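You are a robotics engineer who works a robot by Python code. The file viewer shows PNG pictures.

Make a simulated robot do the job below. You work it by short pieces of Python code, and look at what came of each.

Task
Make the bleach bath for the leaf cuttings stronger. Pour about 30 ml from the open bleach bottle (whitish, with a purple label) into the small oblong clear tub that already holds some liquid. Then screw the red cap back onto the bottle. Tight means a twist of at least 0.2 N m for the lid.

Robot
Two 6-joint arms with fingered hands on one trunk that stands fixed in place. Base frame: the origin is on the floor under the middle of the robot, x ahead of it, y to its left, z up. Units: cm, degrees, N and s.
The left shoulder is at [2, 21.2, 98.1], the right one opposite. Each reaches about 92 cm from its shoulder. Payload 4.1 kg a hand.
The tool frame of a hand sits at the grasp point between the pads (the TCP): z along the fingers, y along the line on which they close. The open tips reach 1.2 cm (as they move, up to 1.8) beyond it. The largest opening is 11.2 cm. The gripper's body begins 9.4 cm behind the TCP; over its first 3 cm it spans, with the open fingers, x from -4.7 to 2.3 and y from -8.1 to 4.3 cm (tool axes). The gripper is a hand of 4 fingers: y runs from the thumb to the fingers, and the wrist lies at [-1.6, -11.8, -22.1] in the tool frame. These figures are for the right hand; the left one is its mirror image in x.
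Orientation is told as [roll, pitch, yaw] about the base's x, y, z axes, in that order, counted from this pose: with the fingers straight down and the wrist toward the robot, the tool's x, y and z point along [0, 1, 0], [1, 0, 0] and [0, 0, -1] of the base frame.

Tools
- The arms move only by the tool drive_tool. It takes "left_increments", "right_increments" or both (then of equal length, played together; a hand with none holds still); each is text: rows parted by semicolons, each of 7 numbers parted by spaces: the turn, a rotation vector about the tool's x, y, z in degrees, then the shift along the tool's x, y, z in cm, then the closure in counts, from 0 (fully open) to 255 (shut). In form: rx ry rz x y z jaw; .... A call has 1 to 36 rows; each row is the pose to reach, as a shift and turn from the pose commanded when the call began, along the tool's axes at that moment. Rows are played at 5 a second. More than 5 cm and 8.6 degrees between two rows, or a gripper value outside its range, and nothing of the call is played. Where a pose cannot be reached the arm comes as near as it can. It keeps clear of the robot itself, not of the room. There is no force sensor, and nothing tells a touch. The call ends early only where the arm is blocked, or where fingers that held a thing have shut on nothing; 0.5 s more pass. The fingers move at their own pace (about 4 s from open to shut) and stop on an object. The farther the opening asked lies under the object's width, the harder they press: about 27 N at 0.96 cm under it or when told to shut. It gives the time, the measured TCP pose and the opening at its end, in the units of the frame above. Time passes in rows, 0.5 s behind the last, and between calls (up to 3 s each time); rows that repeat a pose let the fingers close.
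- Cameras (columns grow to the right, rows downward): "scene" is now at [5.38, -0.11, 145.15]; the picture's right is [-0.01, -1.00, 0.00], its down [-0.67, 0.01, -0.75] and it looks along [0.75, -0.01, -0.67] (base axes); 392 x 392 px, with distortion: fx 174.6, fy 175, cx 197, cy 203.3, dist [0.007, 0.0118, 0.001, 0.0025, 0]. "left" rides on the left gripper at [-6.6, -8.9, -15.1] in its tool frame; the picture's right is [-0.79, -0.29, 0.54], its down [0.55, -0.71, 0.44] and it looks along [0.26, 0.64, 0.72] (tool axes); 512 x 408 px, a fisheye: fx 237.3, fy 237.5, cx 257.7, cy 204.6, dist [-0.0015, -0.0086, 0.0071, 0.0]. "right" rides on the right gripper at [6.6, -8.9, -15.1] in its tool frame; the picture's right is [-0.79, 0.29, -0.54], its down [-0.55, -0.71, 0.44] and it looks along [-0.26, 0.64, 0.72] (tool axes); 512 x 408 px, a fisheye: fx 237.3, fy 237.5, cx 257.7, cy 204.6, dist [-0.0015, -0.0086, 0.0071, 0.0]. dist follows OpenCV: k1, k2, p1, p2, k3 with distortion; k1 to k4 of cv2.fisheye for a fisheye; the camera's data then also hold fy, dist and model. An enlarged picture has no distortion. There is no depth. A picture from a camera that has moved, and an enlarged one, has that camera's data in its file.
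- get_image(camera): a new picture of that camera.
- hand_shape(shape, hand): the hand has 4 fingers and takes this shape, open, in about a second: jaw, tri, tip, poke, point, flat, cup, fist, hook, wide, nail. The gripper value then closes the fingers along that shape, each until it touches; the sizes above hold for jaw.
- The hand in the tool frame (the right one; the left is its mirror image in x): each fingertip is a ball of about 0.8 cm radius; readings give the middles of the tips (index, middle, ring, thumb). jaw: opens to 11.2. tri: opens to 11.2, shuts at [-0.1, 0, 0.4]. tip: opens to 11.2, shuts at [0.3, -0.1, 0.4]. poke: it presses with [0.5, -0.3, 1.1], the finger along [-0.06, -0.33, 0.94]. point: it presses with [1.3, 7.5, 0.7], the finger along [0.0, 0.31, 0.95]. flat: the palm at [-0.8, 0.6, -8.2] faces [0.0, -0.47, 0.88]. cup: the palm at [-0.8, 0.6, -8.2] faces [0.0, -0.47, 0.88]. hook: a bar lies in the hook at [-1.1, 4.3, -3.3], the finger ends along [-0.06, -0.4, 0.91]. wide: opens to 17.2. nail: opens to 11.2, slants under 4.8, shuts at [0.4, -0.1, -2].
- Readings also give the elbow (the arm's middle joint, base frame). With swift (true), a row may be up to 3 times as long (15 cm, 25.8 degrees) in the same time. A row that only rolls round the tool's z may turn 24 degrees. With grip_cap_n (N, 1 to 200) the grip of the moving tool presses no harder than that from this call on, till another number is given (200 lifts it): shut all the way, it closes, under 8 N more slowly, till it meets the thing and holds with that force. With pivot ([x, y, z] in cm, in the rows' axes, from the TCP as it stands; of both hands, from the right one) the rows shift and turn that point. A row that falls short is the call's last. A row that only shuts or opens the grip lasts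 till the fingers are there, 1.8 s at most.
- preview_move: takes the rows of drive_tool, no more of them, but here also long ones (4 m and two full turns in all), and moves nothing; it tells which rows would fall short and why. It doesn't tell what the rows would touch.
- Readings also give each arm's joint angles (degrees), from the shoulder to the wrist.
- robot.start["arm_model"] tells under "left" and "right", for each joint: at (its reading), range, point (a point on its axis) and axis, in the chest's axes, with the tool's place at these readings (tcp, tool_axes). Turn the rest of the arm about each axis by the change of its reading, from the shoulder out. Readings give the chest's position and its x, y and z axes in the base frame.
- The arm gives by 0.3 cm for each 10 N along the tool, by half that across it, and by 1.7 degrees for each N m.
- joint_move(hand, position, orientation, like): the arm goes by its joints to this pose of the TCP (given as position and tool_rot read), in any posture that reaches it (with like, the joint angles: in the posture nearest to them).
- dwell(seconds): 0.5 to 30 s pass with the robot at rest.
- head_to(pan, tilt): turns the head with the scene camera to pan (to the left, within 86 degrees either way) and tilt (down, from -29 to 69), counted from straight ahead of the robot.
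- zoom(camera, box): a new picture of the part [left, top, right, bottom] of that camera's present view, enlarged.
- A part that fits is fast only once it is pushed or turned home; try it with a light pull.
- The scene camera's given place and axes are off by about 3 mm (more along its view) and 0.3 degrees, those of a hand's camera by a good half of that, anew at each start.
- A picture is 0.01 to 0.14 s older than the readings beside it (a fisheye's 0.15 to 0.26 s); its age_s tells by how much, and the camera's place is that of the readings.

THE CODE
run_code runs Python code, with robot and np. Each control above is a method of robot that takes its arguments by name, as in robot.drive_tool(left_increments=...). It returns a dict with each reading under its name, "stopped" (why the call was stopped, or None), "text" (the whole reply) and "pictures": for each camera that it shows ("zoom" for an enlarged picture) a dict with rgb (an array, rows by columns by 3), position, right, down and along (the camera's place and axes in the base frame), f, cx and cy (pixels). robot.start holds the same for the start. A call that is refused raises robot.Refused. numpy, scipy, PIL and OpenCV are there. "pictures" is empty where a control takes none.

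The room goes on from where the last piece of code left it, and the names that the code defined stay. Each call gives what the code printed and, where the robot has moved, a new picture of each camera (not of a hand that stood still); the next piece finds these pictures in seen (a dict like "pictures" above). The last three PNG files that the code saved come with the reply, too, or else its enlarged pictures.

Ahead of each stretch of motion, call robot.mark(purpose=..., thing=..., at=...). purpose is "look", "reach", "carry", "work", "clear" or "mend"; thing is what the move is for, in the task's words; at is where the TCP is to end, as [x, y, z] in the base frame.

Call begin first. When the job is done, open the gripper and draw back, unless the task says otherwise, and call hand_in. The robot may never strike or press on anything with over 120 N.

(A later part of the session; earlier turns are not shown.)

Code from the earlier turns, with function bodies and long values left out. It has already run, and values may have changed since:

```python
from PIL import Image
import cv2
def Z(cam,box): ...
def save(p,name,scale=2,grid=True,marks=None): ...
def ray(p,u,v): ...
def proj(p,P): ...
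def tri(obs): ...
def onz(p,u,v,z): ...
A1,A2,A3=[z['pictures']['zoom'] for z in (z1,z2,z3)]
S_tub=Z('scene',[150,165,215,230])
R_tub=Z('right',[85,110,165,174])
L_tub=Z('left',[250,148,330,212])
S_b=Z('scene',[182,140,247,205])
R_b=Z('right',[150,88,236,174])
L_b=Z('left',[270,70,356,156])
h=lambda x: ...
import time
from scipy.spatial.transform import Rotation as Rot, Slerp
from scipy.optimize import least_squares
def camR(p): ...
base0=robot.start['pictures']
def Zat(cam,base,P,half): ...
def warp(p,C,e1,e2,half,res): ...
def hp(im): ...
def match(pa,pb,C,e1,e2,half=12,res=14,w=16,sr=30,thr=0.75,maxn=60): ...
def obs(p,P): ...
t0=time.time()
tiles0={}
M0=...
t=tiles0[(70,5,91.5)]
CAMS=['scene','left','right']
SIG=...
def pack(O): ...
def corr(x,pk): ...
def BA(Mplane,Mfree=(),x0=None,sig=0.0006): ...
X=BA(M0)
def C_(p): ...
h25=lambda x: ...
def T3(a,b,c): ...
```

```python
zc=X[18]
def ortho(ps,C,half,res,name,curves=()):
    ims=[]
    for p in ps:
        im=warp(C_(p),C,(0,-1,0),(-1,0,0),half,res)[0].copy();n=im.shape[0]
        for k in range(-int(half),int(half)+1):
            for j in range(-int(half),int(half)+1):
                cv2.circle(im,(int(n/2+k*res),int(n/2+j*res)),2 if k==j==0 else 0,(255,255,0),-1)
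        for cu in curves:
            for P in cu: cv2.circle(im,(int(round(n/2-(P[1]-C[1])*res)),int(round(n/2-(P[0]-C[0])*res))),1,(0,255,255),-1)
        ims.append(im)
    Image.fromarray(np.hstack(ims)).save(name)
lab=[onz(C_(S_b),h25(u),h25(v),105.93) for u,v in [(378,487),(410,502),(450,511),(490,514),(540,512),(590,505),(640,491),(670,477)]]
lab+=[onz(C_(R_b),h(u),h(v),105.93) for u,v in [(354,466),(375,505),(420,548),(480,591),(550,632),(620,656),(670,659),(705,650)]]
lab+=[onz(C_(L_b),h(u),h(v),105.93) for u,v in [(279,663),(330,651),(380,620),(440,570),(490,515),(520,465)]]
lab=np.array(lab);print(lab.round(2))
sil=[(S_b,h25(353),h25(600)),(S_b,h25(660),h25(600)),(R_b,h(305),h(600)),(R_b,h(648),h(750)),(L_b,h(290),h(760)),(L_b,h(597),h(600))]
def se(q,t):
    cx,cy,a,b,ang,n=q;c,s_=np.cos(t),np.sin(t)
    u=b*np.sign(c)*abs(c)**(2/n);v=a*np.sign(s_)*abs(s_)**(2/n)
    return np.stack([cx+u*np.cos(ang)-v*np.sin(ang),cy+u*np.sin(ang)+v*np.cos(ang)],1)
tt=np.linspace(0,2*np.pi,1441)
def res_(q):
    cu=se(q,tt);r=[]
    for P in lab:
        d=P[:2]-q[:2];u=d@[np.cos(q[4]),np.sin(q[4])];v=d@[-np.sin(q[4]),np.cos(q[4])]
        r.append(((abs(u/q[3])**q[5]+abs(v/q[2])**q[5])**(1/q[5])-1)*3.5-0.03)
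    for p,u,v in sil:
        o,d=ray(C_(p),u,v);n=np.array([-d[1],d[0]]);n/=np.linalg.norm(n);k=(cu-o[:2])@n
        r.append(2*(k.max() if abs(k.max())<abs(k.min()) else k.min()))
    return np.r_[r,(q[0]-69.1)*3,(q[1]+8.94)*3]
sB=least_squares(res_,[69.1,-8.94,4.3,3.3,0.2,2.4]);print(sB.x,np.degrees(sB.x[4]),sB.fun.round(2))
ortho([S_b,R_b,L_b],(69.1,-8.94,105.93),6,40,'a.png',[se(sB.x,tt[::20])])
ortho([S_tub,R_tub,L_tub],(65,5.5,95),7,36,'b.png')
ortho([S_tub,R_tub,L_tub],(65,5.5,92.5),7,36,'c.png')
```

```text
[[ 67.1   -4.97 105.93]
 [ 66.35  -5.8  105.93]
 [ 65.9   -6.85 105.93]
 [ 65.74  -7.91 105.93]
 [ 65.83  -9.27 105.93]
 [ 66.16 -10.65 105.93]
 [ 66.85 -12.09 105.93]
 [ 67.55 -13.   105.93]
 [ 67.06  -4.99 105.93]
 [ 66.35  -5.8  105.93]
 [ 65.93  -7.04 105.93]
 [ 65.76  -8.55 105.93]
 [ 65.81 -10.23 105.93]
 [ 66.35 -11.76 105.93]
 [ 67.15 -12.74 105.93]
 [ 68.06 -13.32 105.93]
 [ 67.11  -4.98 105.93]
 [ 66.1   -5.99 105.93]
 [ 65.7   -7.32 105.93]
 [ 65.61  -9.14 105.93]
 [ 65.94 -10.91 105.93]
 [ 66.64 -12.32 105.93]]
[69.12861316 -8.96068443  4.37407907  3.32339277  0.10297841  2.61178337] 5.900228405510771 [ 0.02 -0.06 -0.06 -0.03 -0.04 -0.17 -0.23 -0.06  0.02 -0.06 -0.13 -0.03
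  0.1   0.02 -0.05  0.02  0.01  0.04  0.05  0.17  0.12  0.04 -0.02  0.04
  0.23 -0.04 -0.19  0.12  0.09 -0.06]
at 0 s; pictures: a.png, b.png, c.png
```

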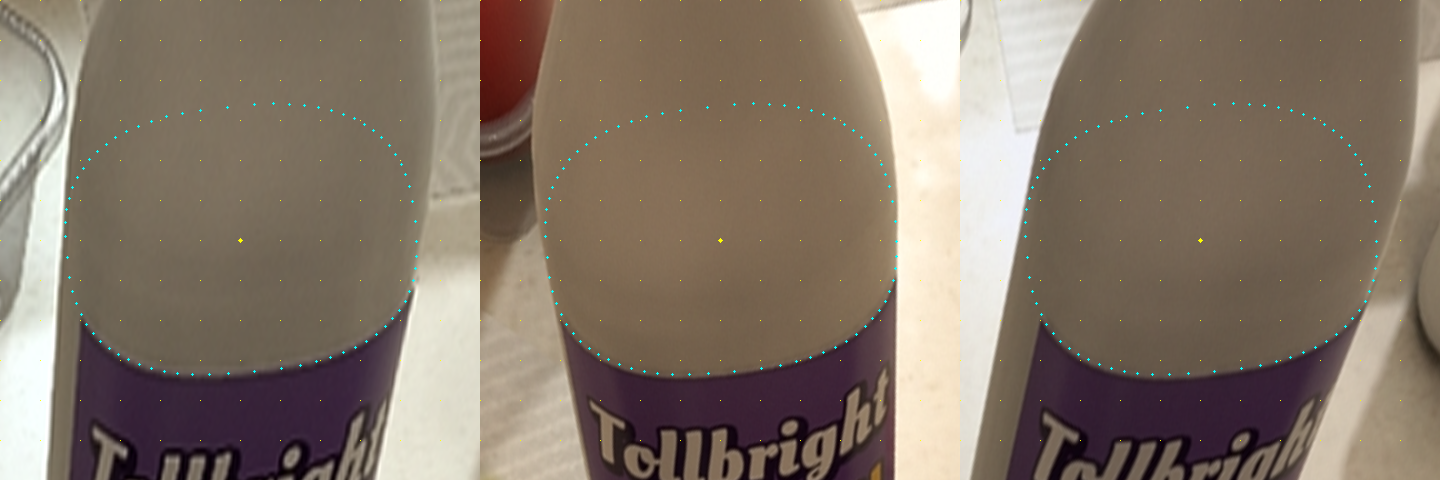

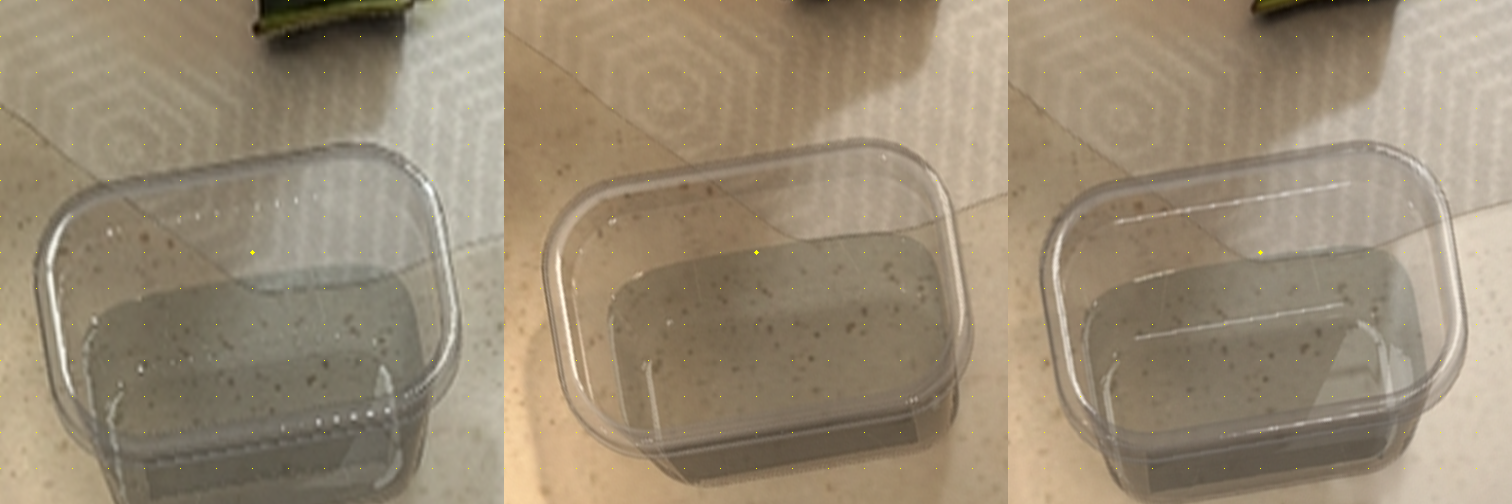

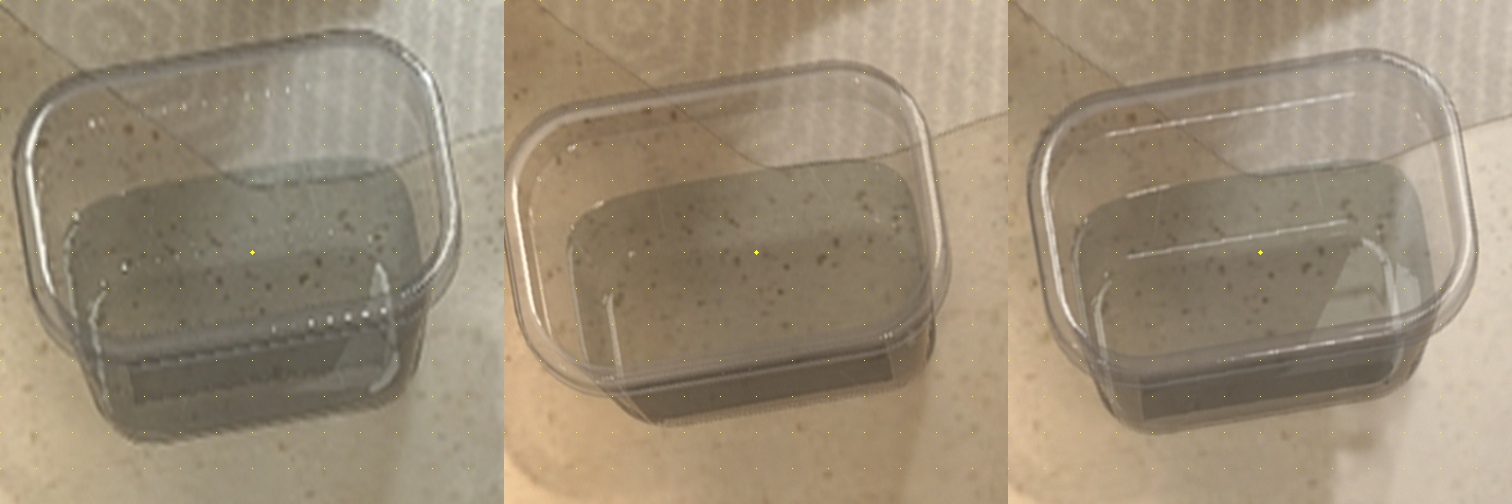

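```python
np.set_printoptions(suppress=True,precision=2,linewidth=160)
AM=robot.start['arm_model'];CH=np.array(robot.start['chest position'])
R0=np.array([[0,1,0],[1,0,0],[0,0,-1.]]).T
def rpy2R(r): return Rot.from_euler('xyz',r,degrees=True).as_matrix()@R0
def R2rpy(R): return Rot.from_matrix(R@R0.T).as_euler('xyz',degrees=True)
def rv(ax,deg): ax=np.array(ax,float);return Rot.from_rotvec(ax/np.linalg.norm(ax)*np.radians(deg)).as_matrix()
IDX=[0,1,3,4,5,6]
def fk(hand,q,pts=False):
    m=AM[hand];R=np.eye(3);t=np.zeros(3);PP=[];AX=[]
    for i in IDX:
        p=np.array(m['point'][i]);a=np.array(m['axis'][i]);PP.append(R@p+t+CH);AX.append(R@a)
        Ri=rv(a,q[i]-m['at'][i]);t=t+R@(p-Ri@p);R=R@Ri
    P=R@np.array(m['tcp'])+t+CH;RR=R@np.array(m['tool_axes']).T
    return (P,RR,np.array(PP),np.array(AX)) if pts else (P,RR)
def ik(hand,P,R,q0,it=60,lim=True):
    q=np.array(q0,float);rg=np.array(AM[hand]['range'])
    for _ in range(it):
        p,r,PP,AX=fk(hand,q,True);e=np.r_[P-p,20*Rot.from_matrix(R@r.T).as_rotvec()]
        if np.linalg.norm(e)<0.01:break
        J=np.vstack([np.cross(AX,p-PP).T,20*AX.T]);dq=np.degrees(J.T@np.linalg.solve(J@J.T+0.3*np.eye(6),e))
        dq*=min(1,15/abs(dq).max());q[IDX]+=dq
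        if lim:q=np.clip(q,rg[:,0],rg[:,1])
    return q,np.linalg.norm(e)
def sideL(head,pitch):
    R=np.array([[0,0,-1.],[0,1,0],[1,0,0]]).T
    return rv([0,0,1],head)@rv([0,1,0],pitch)@R
def interp(A,B,n):
    sl=Slerp([0,1],Rot.from_matrix([A[1],B[1]]))
    return [(A[0]+(B[0]-A[0])*t,sl(t).as_matrix()) for t in np.linspace(0,1,n+1)[1:]]
def track(hand,path,q,every=3):
    for i,(P,R) in enumerate(path):
        q2,e=ik(hand,P,R,q);d=abs(q2-q).max();q=q2
        if every and (i%every==every-1 or i==len(path)-1):
            PP=fk(hand,q,True)[2];print(i,P.round(1),q[IDX].round(0),'e%.2f d%.0f'%(e,d),'elb',PP[2].round(0),'wr',PP[4].round(0))
    return q
st=robot.start
L0=(np.array(st['left_position']),rpy2R(st['left_tool_rot']));Rr0=(np.array(st['right_position']),rpy2R(st['right_tool_rot']))
print(L0[1],fk('left',st['left_joint angles']))
Rg=sideL(-83,15);G=np.array([69.1,-9,102.])
q=track('left',interp(L0,(G-10*Rg[:,2],Rg),18),st['left_joint angles'])
qg=track('left',interp((G-10*Rg[:,2],Rg),(G,Rg),3),q)
for hd in (7,40,70,97):
    print('pour heading',hd)
    d=np.array([np.cos(np.radians(hd)),np.sin(np.radians(hd)),0]);ax=np.cross([0,0,1],d)
    def pp(t):
        Rb=rv(ax,t)@rv([0,0,1],hd-7);return (np.array([63.8,5,100])-Rb@np.array([1.3,0,13.5]),Rb@Rg)
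    q=track('left',interp((G,Rg),pp(60),12),qg,4);q=track('left',[pp(t) for t in range(65,101,5)],q,4)
print('right cap yaw')
for Pz in ([73.4,-20.4,93],[69.1,-9,115.5]):
  for sg in (1,-1):
    q=track('right',interp(Rr0,(np.array(Pz),rpy2R([0,0,0])),10),st['right_joint angles'],0)
    for y in range(0,200,10):
        q,e=ik('right',np.array(Pz),rpy2R([0,0,sg*y]),q)
        if y%20==0: print(Pz,sg*y,q[IDX].round(0),round(e,2),fk('right',q,True)[2][[2,4]].round(0).tolist())
        if e>2:break
```

```text
[[ 0.12  0.99  0.  ]
 [ 0.99 -0.12  0.  ]
 [ 0.    0.   -1.  ]] (array([ 30.33,  10.7 , 126.26]), array([[ 0.12,  0.99,  0.  ],
       [ 0.99, -0.12, -0.  ],
       [-0.  ,  0.  , -1.  ]]))
2 [ 36.6   8.9 122.7] [-51.  -3. 100. -34.  65.  53.] e0.00 d7 elb [  3.  33. 133.] wr [ 25.  16. 144.]
5 [ 42.9   7.3 119.1] [-39.   0. 104. -26.  45.  51.] e0.00 d7 elb [  5.  32. 134.] wr [ 31.  19. 138.]
8 [ 49.2   5.6 115.4] [-29.   7. 103. -11.  28.  42.] e0.00 d6 elb [  9.  30. 134.] wr [ 37.  20. 132.]
11 [ 55.4   3.9 111.8] [-20.  17.  96.  22.  20.  14.] e0.01 d13 elb [ 16.  28. 132.] wr [ 42.  21. 124.]
14 [ 61.7   2.3 108.2] [-11.  29.  85.  60.  24. -18.] e0.00 d11 elb [ 23.  28. 128.] wr [ 48.  22. 117.]
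17 [ 67.9   0.6 104.6] [ -5.  42.  75.  85.  31. -35.] e0.00 d7 elb [ 30.  27. 122.] wr [ 54.  21. 109.]
2 [ 69.1  -9.  102. ] [-12.  51.  70.  95.  25. -42.] e0.00 d3 elb [ 32.  22. 120.] wr [ 55.  11. 106.]
pour heading 7
3 [63.2 -4.8 99.5] [-12.  43.  82.  73.  24. -10.] e0.00 d8 elb [ 29.  24. 123.] wr [ 51.  16. 107.]
7 [57.4 -0.6 96.9] [-9. 37. 91. 56. 31. 18.] e0.00 d6 elb [ 27.  27. 125.] wr [ 48.  20. 108.]
11 [51.5  3.7 94.4] [-5. 34. 98. 46. 41. 37.] e0.00 d4 elb [ 26.  29. 126.] wr [ 47.  25. 107.]
3 [50.4  3.5 98.9] [-7. 34. 88. 36. 60. 65.] e0.00 d6 elb [ 26.  28. 126.] wr [ 50.  25. 111.]
7 [ 50.8   3.6 103.6] [-7. 38. 73. 36. 81. 87.] e0.00 d6 elb [ 28.  28. 125.] wr [ 54.  26. 115.]
pour heading 40
3 [64.1 -6.9 99.5] [-11.  43.  89. 116.  20. -46.] e0.00 d5 elb [ 30.  24. 123.] wr [ 48.  11. 106.]
7 [59.2 -4.9 96.9] [-11.  38. 104. 130.  16. -42.] e0.00 d3 elb [ 27.  26. 125.] wr [ 43.  12. 106.]
11 [54.2 -2.8 94.4] [-12.  33. 112. 123.  10. -15.] e0.01 d11 elb [ 25.  27. 127.] wr [ 38.  12. 107.]
3 [53.3 -3.6 98.9] [-22.  29. 106.  49.  17.  83.] e0.01 d8 elb [ 22.  24. 130.] wr [ 41.  14. 111.]
7 [ 53.7  -3.3 103.6] [-18.  28.  97.  47.  37. 101.] e0.00 d5 elb [ 22.  26. 129.] wr [ 44.  17. 115.]
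pour heading 70
3 [65.9 -8.2 99.5] [-12.  46.  98. 157.  29. -82.] e0.01 d14 elb [ 31.  24. 122.] wr [ 47.   7. 104.]
7 [62.7 -7.4 96.9] [-17.  43. 119. 164.  41. -84.] e13.25 d5 elb [ 29.  22. 124.] wr [ 37.   5. 102.]
11 [59.4 -6.5 94.4] [-22.  39. 135. 164.  44. -69.] e24.05 d4 elb [ 26.  21. 127.] wr [ 29.   4. 103.]
3 [59.  -7.6 98.9] [-21.  35. 122. 164.  23. -50.] e16.31 d6 elb [ 25.  23. 128.] wr [ 34.   4. 108.]
7 [ 59.2  -7.2 103.6] [-21.  32. 102. 145.   1.  21.] e1.99 d17 elb [ 23.  23. 129.] wr [ 40.   5. 114.]
pour heading 97
3 [67.8 -8.4 99.5] [-14.  49. 102. 164.  41. -94.] e5.66 d7 elb [ 32.  22. 121.] wr [ 45.   5. 102.]
7 [66.5 -7.8 96.9] [-23.  48. 126. 164.  62. -81.] e25.97 d6 elb [ 30.  18. 123.] wr [ 32.   2. 100.]
11 [65.1 -7.3 94.4] [-32.  39. 144. 164.  61. -57.] e41.72 d6 elb [ 25.  17. 128.] wr [ 22.   3. 103.]
3 [65.3 -8.4 98.9] [-30.  39. 133. 164.  48. -45.] e34.79 d3 elb [ 25.  18. 128.] wr [ 27.   1. 105.]
7 [ 65.2  -8.  103.6] [-28.  37. 122. 164.  36. -29.] e26.28 d5 elb [ 25.  20. 128.] wr [ 32.   1. 107.]
right cap yaw
[73.4, -20.4, 93] 0 [-10.  50.  64. -39.  36.  29.] 0.0 [[32.0, -24.0, 120.0], [62.0, -22.0, 115.0]]
[73.4, -20.4, 93] 20 [ -7.  53.  50. -12.  44. -13.] 0.0 [[34.0, -24.0, 117.0], [63.0, -26.0, 115.0]]
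[73.4, -20.4, 93] 40 [ -4.  67.  14.   3.  71. -41.] 0.11 [[38.0, -23.0, 109.0], [65.0, -29.0, 115.0]]
[73.4, -20.4, 93] 60 [ -2.  65.  17.  11.  78. -61.] 3.63 [[37.0, -24.0, 110.0], [65.0, -31.0, 114.0]]
[73.4, -20.4, 93] 0 [-10.  50.  64. -39.  36.  29.] 0.0 [[32.0, -24.0, 120.0], [62.0, -22.0, 115.0]]
[73.4, -20.4, 93] -20 [-12.  51.  67. -56.  44.  62.] 0.0 [[33.0, -22.0, 119.0], [62.0, -18.0, 115.0]]
[73.4, -20.4, 93] -40 [-15.  57.  58. -59.  59.  79.] 0.01 [[34.0, -19.0, 117.0], [63.0, -14.0, 115.0]]
[73.4, -20.4, 93] -60 [-17.  74.  23. -56.  82.  81.] 0.07 [[37.0, -14.0, 108.0], [66.0, -11.0, 115.0]]
[73.4, -20.4, 93] -80 [-17.  69.  36. -55.  88. 104.] 3.38 [[36.0, -14.0, 111.0], [66.0, -10.0, 114.0]]
[69.1, -9, 115.5] 0 [-28.  49.  34. -33.  70.  25.] 1.75 [[29.0, -15.0, 123.0], [55.0, -11.0, 136.0]]
[69.1, -9, 115.5] 0 [-28.  49.  34. -33.  70.  25.] 1.75 [[29.0, -15.0, 123.0], [55.0, -11.0, 136.0]]
at 0 s; pictures: none, as the robot has not moved
```

```python
for u,v in [(0,640),(400,598),(780,557)]: print('edge',onz(C_(S_tub),h(u),h(v),zc))
print('edge',onz(C_(A1),390,281,zc))
def yawrange(Pz,Rt=np.eye(3),hand='right',verbose=False):
    out=[];s0=Rr0 if hand=='right' else L0
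    for sg in (1,-1):
        q=track(hand,interp(s0,(np.array(Pz),rpy2R([0,0,-10])@Rt),6),st[hand+'_joint angles'],0);last=None;dm=0
        for y in range(0,300,5):
            yy=-10+sg*y
            q2,e=ik(hand,np.array(Pz),rpy2R([0,0,yy])@Rt,q,it=25)
            if e>.3 or q2[3]<20:break
            dm=max(dm,abs(q2-q).max());q=q2;last=yy
            if verbose and y%20==0: print(yy,q[IDX].round(0),fk(hand,q,True)[2][[2,4]].round(0).tolist())
        out.append((last,q[IDX].round(0).tolist(),round(dm)))
    return out
for Pz in [(65,-11,115),(63.5,-12,115),(64,-20,115),(58,-12,117),(52,-10,115),(50,-10,108),(48,-10,102),(45,-8,110),(42,-8,105),(48,-18,108),(48,0,108)]:
    print(Pz,yawrange(Pz))
for nm,Rt in [('x+20',rv([1,0,0],20)),('x-20',rv([1,0,0],-20)),('y+25',rv([0,1,0],25)),('y-25',rv([0,1,0],-25))]:
    print(nm,yawrange((66,-10.5,115),Rt))
```

```text
edge [55.59 19.02 90.95]
edge [57.52  5.19 90.95]
edge [59.49 -8.5  90.95]
edge [ 62.19 -28.79  90.95]
(65, -11, 115) [(25, [-24.0, 47.0, 28.0, -15.0, 76.0, -7.0], 7), (-30, [-32.0, 52.0, 31.0, -49.0, 86.0, 54.0], 7)]
(63.5, -12, 115) [(35, [-22.0, 45.0, 29.0, -8.0, 78.0, -19.0], 8), (-45, [-33.0, 56.0, 24.0, -53.0, 96.0, 65.0], 12)]
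(64, -20, 115) [(30, [-15.0, 43.0, 26.0, -7.0, 80.0, -21.0], 9), (-50, [-26.0, 49.0, 34.0, -54.0, 92.0, 67.0], 8)]
(58, -12, 117) [(55, [-21.0, 39.0, 31.0, 3.0, 87.0, -37.0], 8), (-65, [-36.0, 55.0, 25.0, -57.0, 111.0, 82.0], 13)]
(52, -10, 115) [(90, [-20.0, 40.0, 30.0, 16.0, 103.0, -65.0], 8), (-80, [-41.0, 45.0, 52.0, -49.0, 113.0, 112.0], 5)]
(50, -10, 108) [(120, [-19.0, 45.0, 36.0, 19.0, 111.0, -93.0], 10), (-100, [-39.0, 46.0, 62.0, -40.0, 114.0, 138.0], 5)]
(48, -10, 102) [(145, [-20.0, 48.0, 47.0, 14.0, 112.0, -117.0], 14), (-120, [-36.0, 48.0, 66.0, -29.0, 113.0, 160.0], 5)]
(45, -8, 110) [(135, [-24.0, 41.0, 44.0, 19.0, 115.0, -101.0], 10), (-95, [-45.0, 39.0, 73.0, -37.0, 113.0, 140.0], 5)]
(42, -8, 105) [(160, [-28.0, 41.0, 59.0, 12.0, 113.0, -125.0], 12), (-120, [-42.0, 41.0, 75.0, -23.0, 114.0, 166.0], 5)]
(48, -18, 108) [(125, [-12.0, 40.0, 43.0, 17.0, 115.0, -104.0], 10), (-115, [-32.0, 39.0, 69.0, -36.0, 115.0, 147.0], 6)]
(48, 0, 108) [(130, [-29.0, 53.0, 28.0, 21.0, 114.0, -91.0], 10), (-85, [-49.0, 50.0, 59.0, -40.0, 112.0, 132.0], 5)]
x+20 [(None, [-27.0, 60.0, 7.0, -27.0, 103.0, 25.0], 0), (None, [-27.0, 60.0, 7.0, -27.0, 103.0, 25.0], 0)]
x-20 [(55, [-13.0, 43.0, 32.0, 21.0, 69.0, -49.0], 17), (-55, [-36.0, 59.0, 36.0, -73.0, 94.0, 85.0], 14)]
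y+25 [(10, [-18.0, 45.0, 30.0, -0.0, 71.0, 10.0], 10), (-85, [-35.0, 61.0, 23.0, -62.0, 100.0, 114.0], 19)]
y-25 [(None, [-34.0, 62.0, 19.0, -57.0, 90.0, 24.0], 0), (None, [-34.0, 62.0, 19.0, -57.0, 90.0, 24.0], 0)]
at 0 s; pictures: none, as the robot has not moved
```

```python
print('timer top',tri([(C_(A1),326,123),(C_(A3),260,103)]))
print('cup rim',tri([(C_(A1),132,70),(C_(A2),374,157)]),onz(C_(A1),134,87,102),onz(C_(A1),97,70,102))
print('bowl right edge',onz(C_(S_tub),h(104),h(215),99),onz(C_(R_tub),h(298),h(50),99),onz(C_(R_tub),h(130),h(122),99))
CMD={'left':[L0[0].copy(),L0[1].copy(),0],'right':[Rr0[0].copy(),Rr0[1].copy(),0]}
for hd in CMD: CMD[hd][0]=(CMD[hd][0]+np.array(AM[hd]['tcp'])+[0,0,98.05])/2
def rows(hand,path):
    P0,R0_,_=CMD[hand];out=[]
    for P,R,j in path:
        r=np.degrees(Rot.from_matrix(R0_.T@R).as_rotvec());t=R0_.T@(np.array(P)-P0)
        out.append(' '.join('%.3f'%v for v in np.r_[r,t])+' %d'%round(j))
    return '; '.join(out)
LOG=[]
def meas(r,hand): return np.array(r[hand+'_position']),rpy2R(r[hand+'_tool_rot'])
def go(left=None,right=None,preview=False,quiet=False,**kw):
    global last
    a={}
    if left is not None:a['left_increments']=rows('left',left)
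    if right is not None:a['right_increments']=rows('right',right)
    if preview:
        r=robot.preview_move(**a);print(r['text']);return r
    r=robot.drive_tool(**a,**kw);last=r
    for hd,p in(('left',left),('right',right)):
        if p is not None:
            CMD[hd]=[np.array(p[-1][0],float),np.array(p[-1][1]),p[-1][2]]
            P,R=meas(r,hd);eP=P-CMD[hd][0];eR=np.degrees(Rot.from_matrix(R@CMD[hd][1].T).as_rotvec())
            LOG.append((r['time_s'],hd,eP,eR,r[hd+'_grip_width']))
            if not quiet: print('t',r['time_s'],hd,P,'err',eP,eR,'w',r[hd+'_grip_width'],'q',r[hd+'_joint angles'])
    if r['stopped']: print('STOPPED',r['text'])
    return r
def ease(n,a=0.25):
    t=(np.arange(n)+.5)/n;v=np.minimum(1,np.minimum(t,1-t)/a);v=np.sin(v*np.pi/2);return np.cumsum(v)/v.sum()
def bez(pts,s):
    pts=[np.array(p,float) for p in pts]
    while len(pts)>1: pts=[a+(b-a)*s for a,b in zip(pts[:-1],pts[1:])]
    return pts[0]
def seg(A,B,n,via=(),a=0.25):
    sl=Slerp([0,1],Rot.from_matrix([A[1],B[1]]))
    return [(bez([A[0],*via,B[0]],s),sl(min(s,1)).as_matrix(),A[2]+(B[2]-A[2])*s) for s in ease(n,a)]
def steps(hand,path):
    pp=[CMD[hand]]+list(path)
    return round(max(np.linalg.norm(a[0]-b[0]) for a,b in zip(pp,pp[1:])),2),round(max(np.degrees(Rot.from_matrix(a[1].T@b[1]).magnitude()) for a,b in zip(pp,pp[1:])),2)
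Rg=sideL(-82,14);G=np.array([69.1,-9.15,102.])
pre=(G-10*Rg[:,2],Rg,15)
p1=seg(CMD['left'],pre,21,via=[G-22*Rg[:,2]+[-5,0,3]])
print(steps('left',p1));q=track('left',[p[:2] for p in p1],st['left_joint angles'])
for P,R,j in p1[10:]: print((P+R@[1.1,7,1]).round(1),(P+R@[0,-7,1]).round(1),(P+R@[5.2,8,-5]).round(1))
go(left=p1,preview=True);
```

```text
timer top (array([ 86.13, -25.1 ,  97.29]), [0.14, 0.14])
cup rim (array([ 90.63,   0.76, 102.91]), [0.01, 0.01]) [ 87.63   0.49 102.  ] [ 92.51   5.54 102.  ]
bowl right edge [69.6  16.39 99.  ] [71.  17.1 99. ] [65.72 17.7  99.  ]
(np.float64(3.48), np.float64(4.49))
2 [ 34.7  10.8 124. ] [-55.  -4.  97. -36.  74.  51.] e0.00 d6 elb [  3.  33. 133.] wr [ 23.  16. 146.]
5 [ 43.6  10.6 119.3] [-37.   1. 100. -27.  51.  45.] e0.00 d7 elb [  5.  32. 134.] wr [ 32.  20. 139.]
8 [ 51.6   9.6 114.8] [-25.  10.  97. -11.  34.  33.] e0.00 d7 elb [ 11.  30. 133.] wr [ 39.  23. 132.]
11 [ 58.2   7.8 111. ] [-17.  20.  89.  16.  26.  14.] e0.00 d10 elb [ 17.  28. 131.] wr [ 45.  24. 125.]
14 [ 63.2   5.2 107.8] [-10.  30.  81.  48.  26. -10.] e0.00 d11 elb [ 23.  28. 128.] wr [ 50.  24. 118.]
17 [ 66.6   2.1 105.3] [ -6.  39.  77.  77.  29. -31.] e0.00 d9 elb [ 28.  28. 124.] wr [ 52.  22. 111.]
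20 [ 67.7   0.5 104.4] [ -5.  42.  76.  89.  31. -39.] e0.01 d1 elb [ 30.  28. 122.] wr [ 53.  20. 108.]
[ 63.2   8.8 111.1] [ 49.2   7.7 111.1] [ 64.   15.8 113. ]
[ 65.2   8.1 109.8] [ 51.2   6.8 110. ] [ 65.9  15.3 111.3]
[ 67.1   7.3 108.7] [ 53.1   5.9 108.9] [ 67.7  14.6 109.5]
[ 68.7   6.5 107.6] [ 54.8   4.9 108. ] [ 69.2  13.8 107.9]
[ 70.3   5.5 106.6] [ 56.3   3.8 107.1] [ 70.7  12.9 106.3]
[ 71.6   4.5 105.6] [ 57.7   2.6 106.2] [ 71.9  11.8 104.8]
[ 72.8   3.4 104.8] [ 58.9   1.4 105.5] [ 73.   10.6 103.4]
[ 73.7   2.4 104.1] [ 59.8   0.3 104.9] [ 73.8   9.5 102.2]
[ 74.3   1.5 103.5] [ 60.5  -0.6 104.5] [ 74.4   8.5 101.3]
[ 74.7   0.9 103.2] [ 60.8  -1.3 104.3] [ 74.7   7.9 100.8]
[ 74.8   0.7 103.1] [ 61.   -1.5 104.2] [ 74.8   7.6 100.6]
every row is in reach
left fingertips at the last pose, as now bent (base frame): [[74.1, 0.8, 105.5], [74.1, 1.4, 103.3], [73.9, 2.3, 101.1], [61.4, -0.5, 104.4]]
at 0 s; pictures: scene
```

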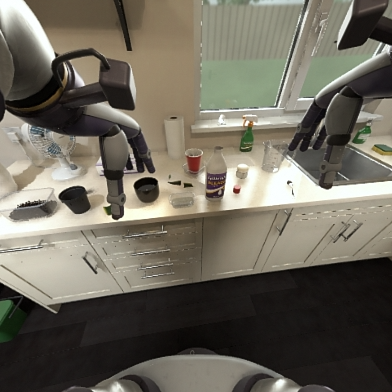

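```python
robot.mark(purpose='reach',thing='bleach bottle',at=G.tolist())
r=go(left=p1);print(r['text'])
```

```text
t 4.5 left [ 67.8    0.63 104.62] err [0.05 0.17 0.2 ] [0.06 0.31 0.3 ] w 10.76 q [-4.8, 42.2, 0.0, 76.4, 89.0, 30.8, -39.0]
time_s: 4.5
left_position: [67.8, 0.63, 104.62]
left_tool_rot: [-75.9, 0.3, 8.3]
left_grip_width: 10.76
left_shape: jaw
left_fingertips: [[-1.21, 6.05, 0.47], [1.09, 6.14, 0.41], [3.41, 6.1, -0.02], [-0.01, -6.18, 0.19]]
left_joint angles: [-4.8, 42.2, 0.0, 76.4, 89.0, 30.8, -39.0]
left_elbow: [29.86, 27.64, 122.81]
right_position: [33.46, -20.49, 129.43]
right_tool_rot: [0.0, 0.0, -6.9]
right_grip_width: 11.14
right_shape: jaw
right_fingertips: [[1.15, 6.25, 0.47], [-1.08, 6.41, 0.45], [-3.42, 6.4, -0.02], [-0.05, -6.41, 0.22]]
right_joint angles: [-53.5, -5.0, 0.0, 85.1, -43.1, 92.5, 48.6]
right_elbow: [2.32, -33.65, 133.21]
left joints allow a turn about the tool's z of: [90.0, 0.0]
chest position: [0.06, -0.0, 98.01]
chest axes: [[1.0, 0.0, -0.0001], [0.0, 1.0, 0.0], [0.0001, 0.0, 1.0]]
head pan, tilt: [-0.8, 41.7]
at 4 s; pictures: scene, left
```

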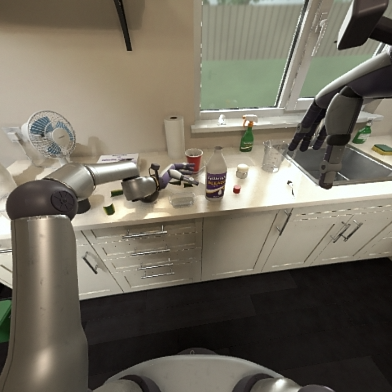

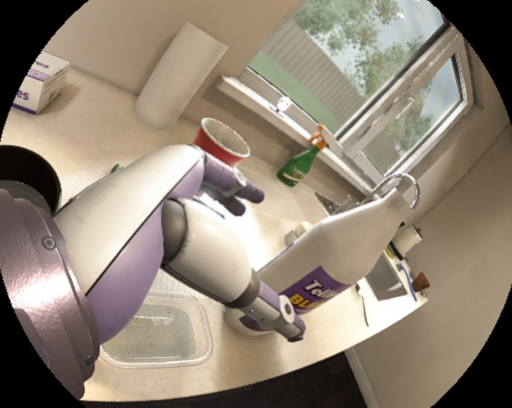

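```python
b1=seen['left']
L1_m=Zat('left',b1,(69.1,-8.9,114),44);L1_b=Zat('left',b1,(68,-7,101),85);L1_t=Zat('left',b1,(63.8,5.5,93.5),66)
S1=Zat('scene',seen['scene'],(66,4,103),36)
save(L1_m,'a.png');save(L1_b,'b.png');
Image.fromarray(np.hstack([cv2.resize(L1_t['rgb'],(1024,1024),interpolation=cv2.INTER_CUBIC),cv2.resize(S1['rgb'],(1024,1024),interpolation=cv2.INTER_CUBIC)])).save('c.png')
print(proj(C_(L1_m),(69.1,-8.94,115.49))*2,proj(C_(L1_b),[(67.09,-4.98,105.93),(67.24,-4.98,93.11)])*2)
```

```text
[[561.45 432.53]] [[581.79 297.82]
 [186.52 562.2 ]]
at 4 s; pictures: a.png, b.png
```

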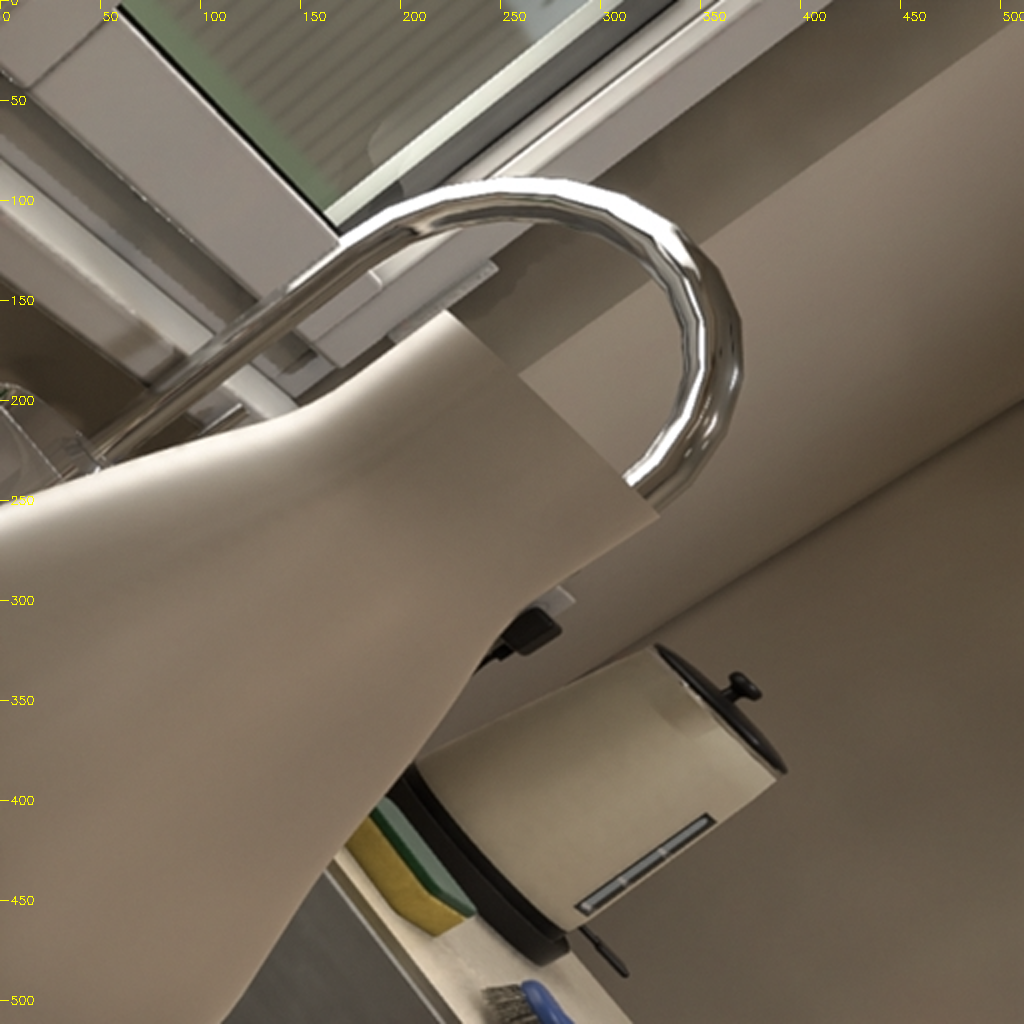

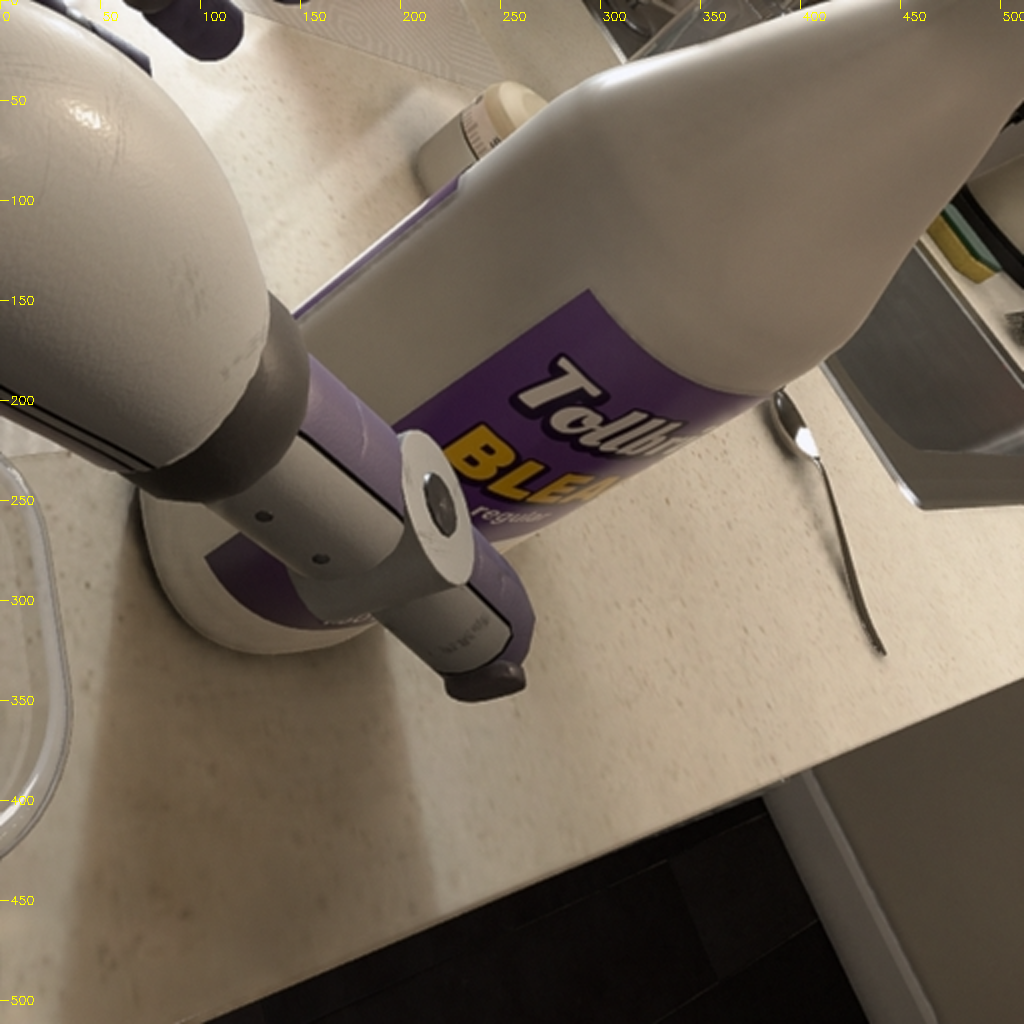

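```python
def ob(p,u,v):
    o,d=ray(p,u,v);return obs(p,o+d)
M1=[]
for pa,C,key in [(L1_t,(63,5,91.2),(70,5,91.5)),(L1_b,(64,-12,91.2),(75,-20,91.5)),(L1_b,(66,-30,91.2),(72,-42,91.5))]:
    for c in CAMS:
        pb=tiles0[key][c];mm=match(pb,pa,C,(0,-1,0),(-1,0,0),half=13,sr=40 if c=='scene' else 15,thr=.68)
        if mm: print(C,c,len(mm),np.median([m[1]-m[0] for m in mm],0))
        M1+=[(obs(pb,m[0]),obs(pa,m[1])) for m in mm]
FEAT={'mouth':[(S_b,h25(546),h25(120)),(R_b,h(704),h(192)),(L_b,h(199),h(210)),(L1_m,h(553),h(413))],
'TL':[(S_b,h25(378),h25(487)),(R_b,h(354),h(466)),(L_b,h(279),h(663)),(L1_b,h(589),h(289))],
'BL':[(S_b,h25(362),h25(845)),(L_b,h(454),h(964)),(L1_b,h(205),h(557))]}
MF=[(ob(*f[i]),ob(*f[j])) for f in FEAT.values() for i in range(len(f)) for j in range(i)]
X=BA(M0+M1,MF,X)
for k,f in FEAT.items(): print(k,tri([(C_(p),u,v) for p,u,v in f]))
zc=X[18]
print('captop',T3((831,709),(822,941),(744,515)))
ortho([R_tub,L_tub,L1_t],(63.5,5.5,zc+4.1),7,36,'a.png')
ortho([R_tub,L_tub,L1_t],(63.5,5.5,zc+1.7),7,36,'b.png')
Image.fromarray(np.hstack([cv2.resize(L1_t['rgb'],(768,768),interpolation=cv2.INTER_CUBIC),cv2.resize(S1['rgb'],(768,768),interpolation=cv2.INTER_CUBIC)])).save('c.png')
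```

```text
(63, 5, 91.2) scene 2 [-0.91 -0.45  0.  ]
(63, 5, 91.2) left 2 [ 0.61 -0.48  0.  ]
(63, 5, 91.2) right 2 [ 0.65 -0.51  0.  ]
(64, -12, 91.2) scene 3 [-0.97 -0.22  0.  ]
(66, -30, 91.2) scene 22 [-0.72 -0.2   0.  ]
(66, -30, 91.2) left 5 [ 0.93 -0.95  0.  ]
(66, -30, 91.2) right 4 [ 0.72 -1.01  0.  ]
inl 209 294 med 0.75 z 91.49 +- 0.1
scene [-0.53 -0.42 -0.39] [ 0.24 -0.01 -0.26]
left [-0.12 -0.06 -0.35] [-0.46 -0.1  -0.64]
right [0.12 0.15 0.07] [ 0.06 -0.18 -0.45]
mouth (array([ 69.37,  -8.69, 115.76]), [0.11, 0.11, 0.07, 0.19])
TL (array([ 67.14,  -4.67, 106.24]), [0.11, 0.04, 0.11, 0.24])
BL (array([66.9 , -4.62, 93.78]), [0.06, 0.08, 0.13])
captop (array([ 73.37, -20.06,  94.15]), [0.05, 0.04, 0.04])
at 4 s; pictures: a.png, b.png, c.png
```

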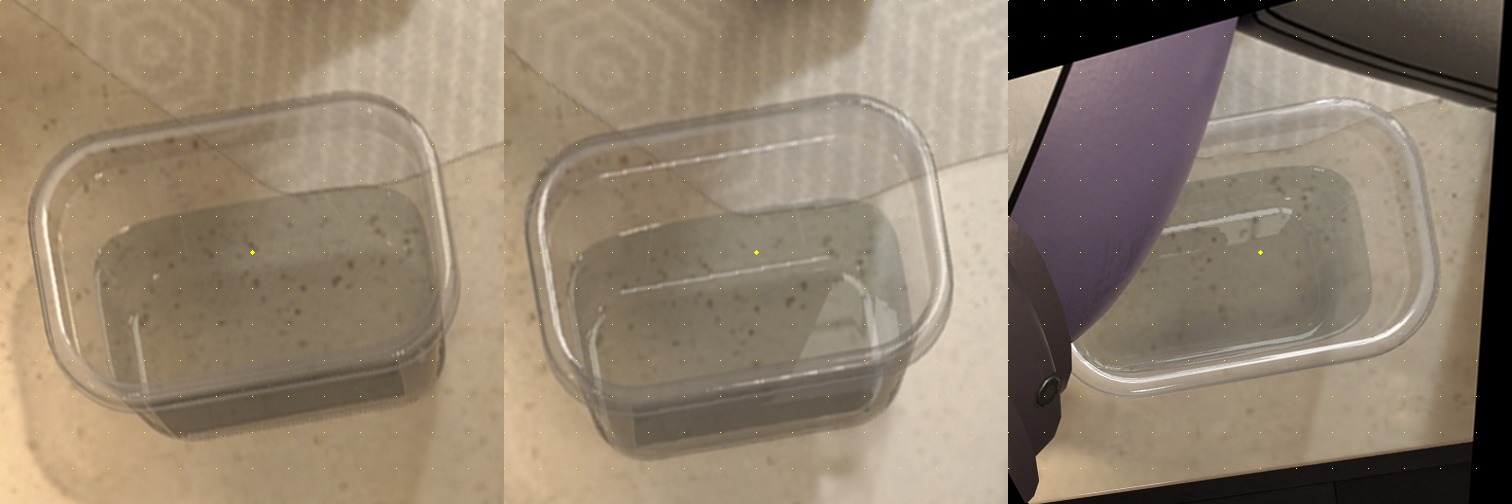

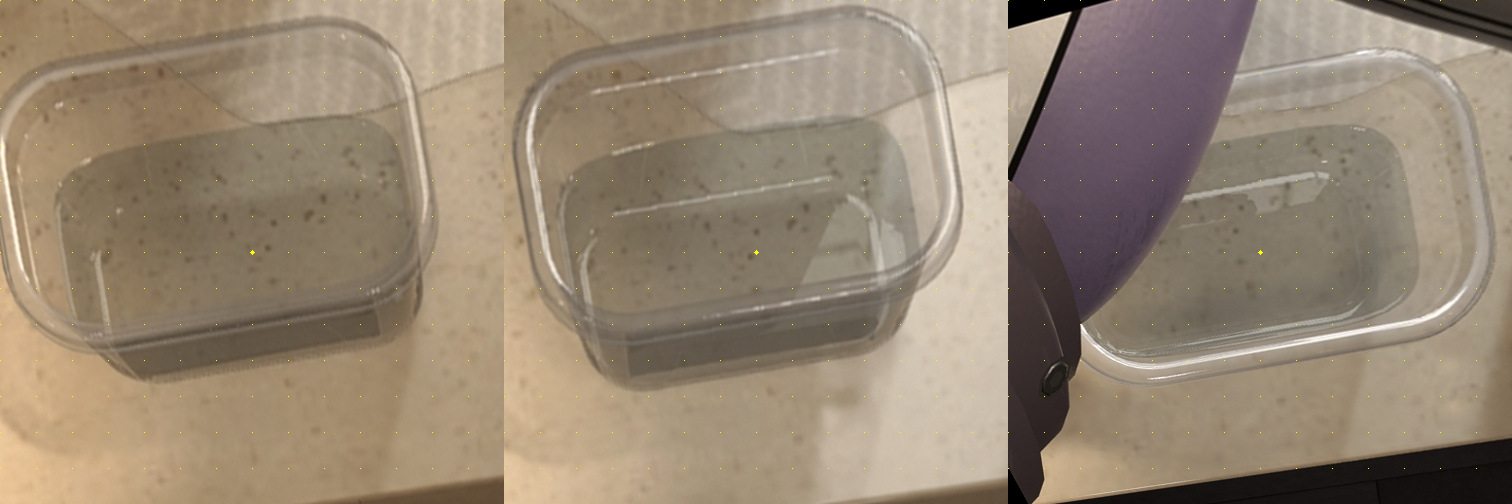

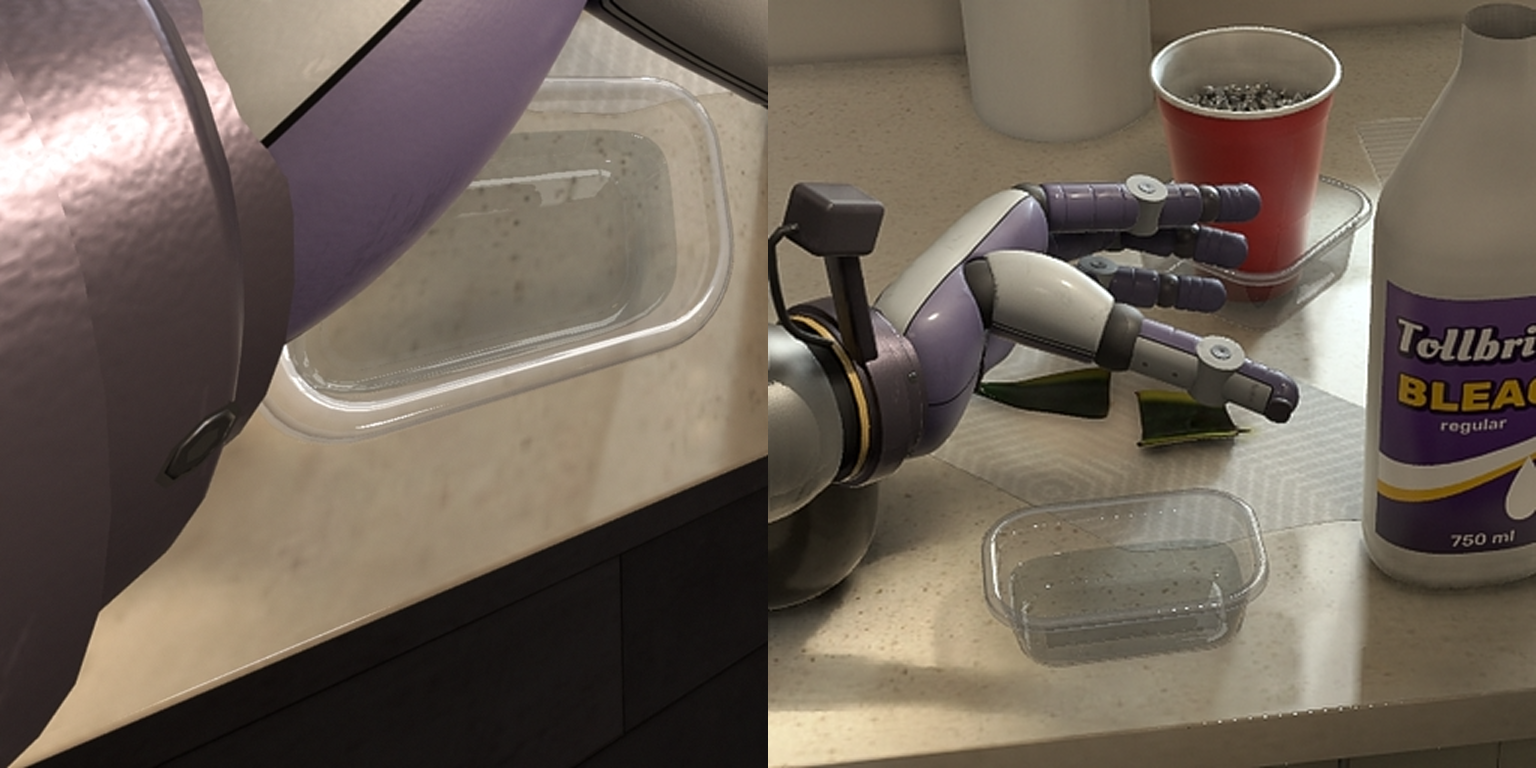

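```python
def vkey(cam,o): return (cam,)+tuple(np.round(np.array(o),1))
VIEW={}
def BA2(Mplane,Mfree=(),x0=None,sig=0.0006):
    global VIEW
    keys=sorted({vkey(o['cam'],o['o']) for m in list(Mplane)+list(Mfree) for o in m})
    def pk(O): return pack(O)+(np.array([keys.index(vkey(o['cam'],o['o'])) for o in O]),)
    def cr(x,p):
        ci,Rc,o,d,vi=p;Y=x[:18].reshape(3,6)[ci]+x[19:].reshape(-1,6)[vi]
        return o+np.einsum('nij,nj->ni',Rc,Y[:,3:]),Rot.from_rotvec(np.einsum('nij,nj->ni',Rc,Y[:,:3])).apply(d)
    pa,pb=pk([m[0] for m in Mplane]),pk([m[1] for m in Mplane]);fa,fb=pk([m[0] for m in Mfree]),pk([m[1] for m in Mfree])
    sg=np.concatenate([SIG[c] for c in CAMS]+[[1e3]]+[np.r_[[np.radians(.12)]*3,[.08]*3]*(0.3 if k[0]=='scene' else 1) for k in keys])
    def raw(x):
        oa,da=cr(x,pa);ob_,db=cr(x,pb)
        P=ob_+db*((x[18]-ob_[:,2])/db[:,2])[:,None];e=P-oa;e/=np.linalg.norm(e,axis=1)[:,None]
        r=[(e-da)/sig]
        oa,da=cr(x,fa);ob_,db=cr(x,fb);n=np.cross(ob_-oa,db);n/=np.linalg.norm(n,axis=1)[:,None]
        r.append(n*(np.sum(n*da,1)/sig)[:,None]);return np.vstack(r)
    x=np.zeros(len(sg));x[:19]=x0[:19]
    for c in (30,10,5,3,2,1.5,1.5):
        w=1/(1+np.sum(raw(x)**2,1)/c**2);w[len(Mplane):]=1
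        s=least_squares(lambda x:np.r_[(raw(x)*w[:,None]).ravel()*0.6,x/sg],x,x_scale=np.minimum(sg,1));x=s.x
    e=np.linalg.norm(raw(x),axis=1);cov=np.linalg.inv(s.jac.T@s.jac)
    print('inl',(e<2).sum(),len(e),'med',np.median(e).round(2),'z',x[18].round(2),'+-',np.sqrt(cov[18,18]).round(2))
    for i,c in enumerate(CAMS): print(c,np.degrees(x[6*i:6*i+3]).round(2),x[6*i+3:6*i+6].round(2))
    VIEW={k:x[19+6*i:25+6*i] for i,k in enumerate(keys)}
    for k,v in VIEW.items(): print(k[0],np.array(k[1:]),np.degrees(v[:3]),v[3:])
    return x[:19]
def C_(p):
    i=CAMS.index(p['cam']);q=dict(p);y=X[6*i:6*i+6]+VIEW.get(vkey(p['cam'],p['position']),0)
    w=Rot.from_rotvec(p['Rc']@y[:3]);q['position']=p['position']+p['Rc']@y[3:]
    for k in('right','down','along'): q[k]=w.apply(np.array(p[k]))
    return q
X=BA2(M0+M1,MF,X);zc=X[18]
for k,f in FEAT.items(): print(k,tri([(C_(p),u,v) for p,u,v in f]))
print('captop',T3((831,709),(822,941),(744,515)))
TLz=tri([(C_(p),u,v) for p,u,v in FEAT['TL']])[0]
print('back label corner',onz(C_(L1_b),h(463),h(183),TLz[2]))
ortho([R_tub,L_tub,L1_t],(63.5,5.5,zc+4.1),7,36,'a.png')
```

```text
inl 225 294 med 0.65 z 90.95 +- 0.18
scene [-0.5  -0.31 -0.24] [0.44 0.25 0.15]
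left [-0.17 -0.17  0.04] [-0.08 -0.16 -0.26]
right [0.01 0.15 0.15] [0.06 0.02 0.05]
left [ 20.6   5.1 141.4] [ 0.14  0.15 -0.25] [-0.   -0.    0.02]
left [ 57.1  12.1 114.7] [-0.21 -0.22  0.27] [-0.01 -0.03 -0.04]
right [ 25.4 -13.  144.5] [0.   0.07 0.07] [0.01 0.   0.  ]
scene [  5.4  -0.1 145.2] [-0.01 -0.   -0.  ] [0. 0. 0.]
mouth (array([ 69.35,  -9.05, 115.46]), [0.03, 0.05, 0.02, 0.02])
TL (array([ 67.22,  -5.06, 105.94]), [0.01, 0.02, 0.02, 0.01])
BL (array([67.19, -5.03, 93.27]), [0.01, 0.02, 0.0])
captop (array([ 73.57, -20.49,  93.61]), [0.05, 0.04, 0.04])
back label corner [ 68.75  -2.03 105.94]
at 4 s; pictures: a.png
```

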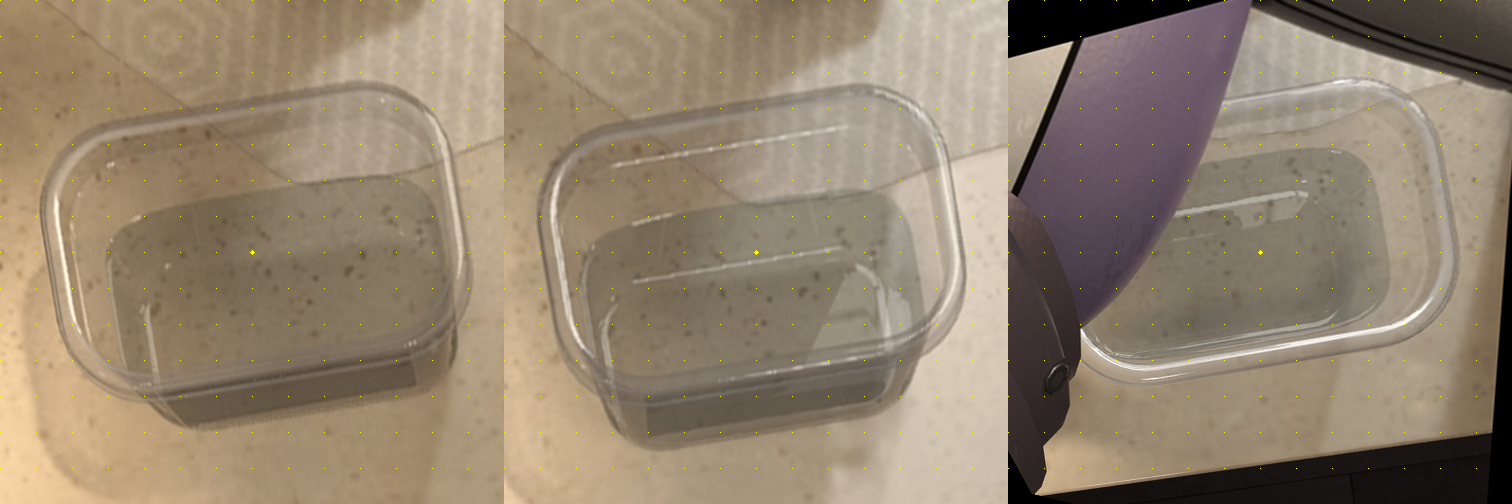

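```python
G=np.array([69.28,-9.2,101.9]);Rg=sideL(-82.2,14)
robot.mark(purpose='reach',thing='bleach bottle',at=G.tolist())
p2=seg(CMD['left'],(G,Rg,15),7,a=0.4)
p2=[(P,R,j) for (P,R,_),j in zip(p2,[15,15,15,20,30,42,55])]+[(G,Rg,255)]
print(steps('left',p2))
r=go(left=p2);print(r['left_fingertips'])
b2=robot.get_image(camera='left')['pictures']['left']
L2_m=Zat('left',b2,(69.35,-9.05,114.5),44);S2=Zat('scene',base0['scene'],(68,-6,104),36)
save(L2_m,'a.png',marks=proj(C_(L2_m),[(69.35+1.42*np.cos(t),-9.05+1.42*np.sin(t),115.46) for t in tt[::40]]));save(S2,'b.png',2.5,marks=proj(C_(S2),[(69.35+1.42*np.cos(t),-9.05+1.42*np.sin(t),115.46) for t in tt[::40]]+[(67.22,-5.06,105.94),(67.19,-5.03,93.27)]))
```

```text
(np.float64(2.01), np.float64(0.04))
t 8.1 left [ 69.28  -9.03 101.88] err [ 0.    0.17 -0.02] [0.07 0.21 0.5 ] w 5.84 q [-12.1, 51.2, 0.0, 70.3, 99.1, 24.7, -46.3]
[[-0.93, 3.67, 0.41], [1.2, 3.76, 0.45], [3.21, 3.87, 0.0], [-0.11, -4.1, 0.24]]
at 8 s; pictures: scene, left, a.png, b.png
```

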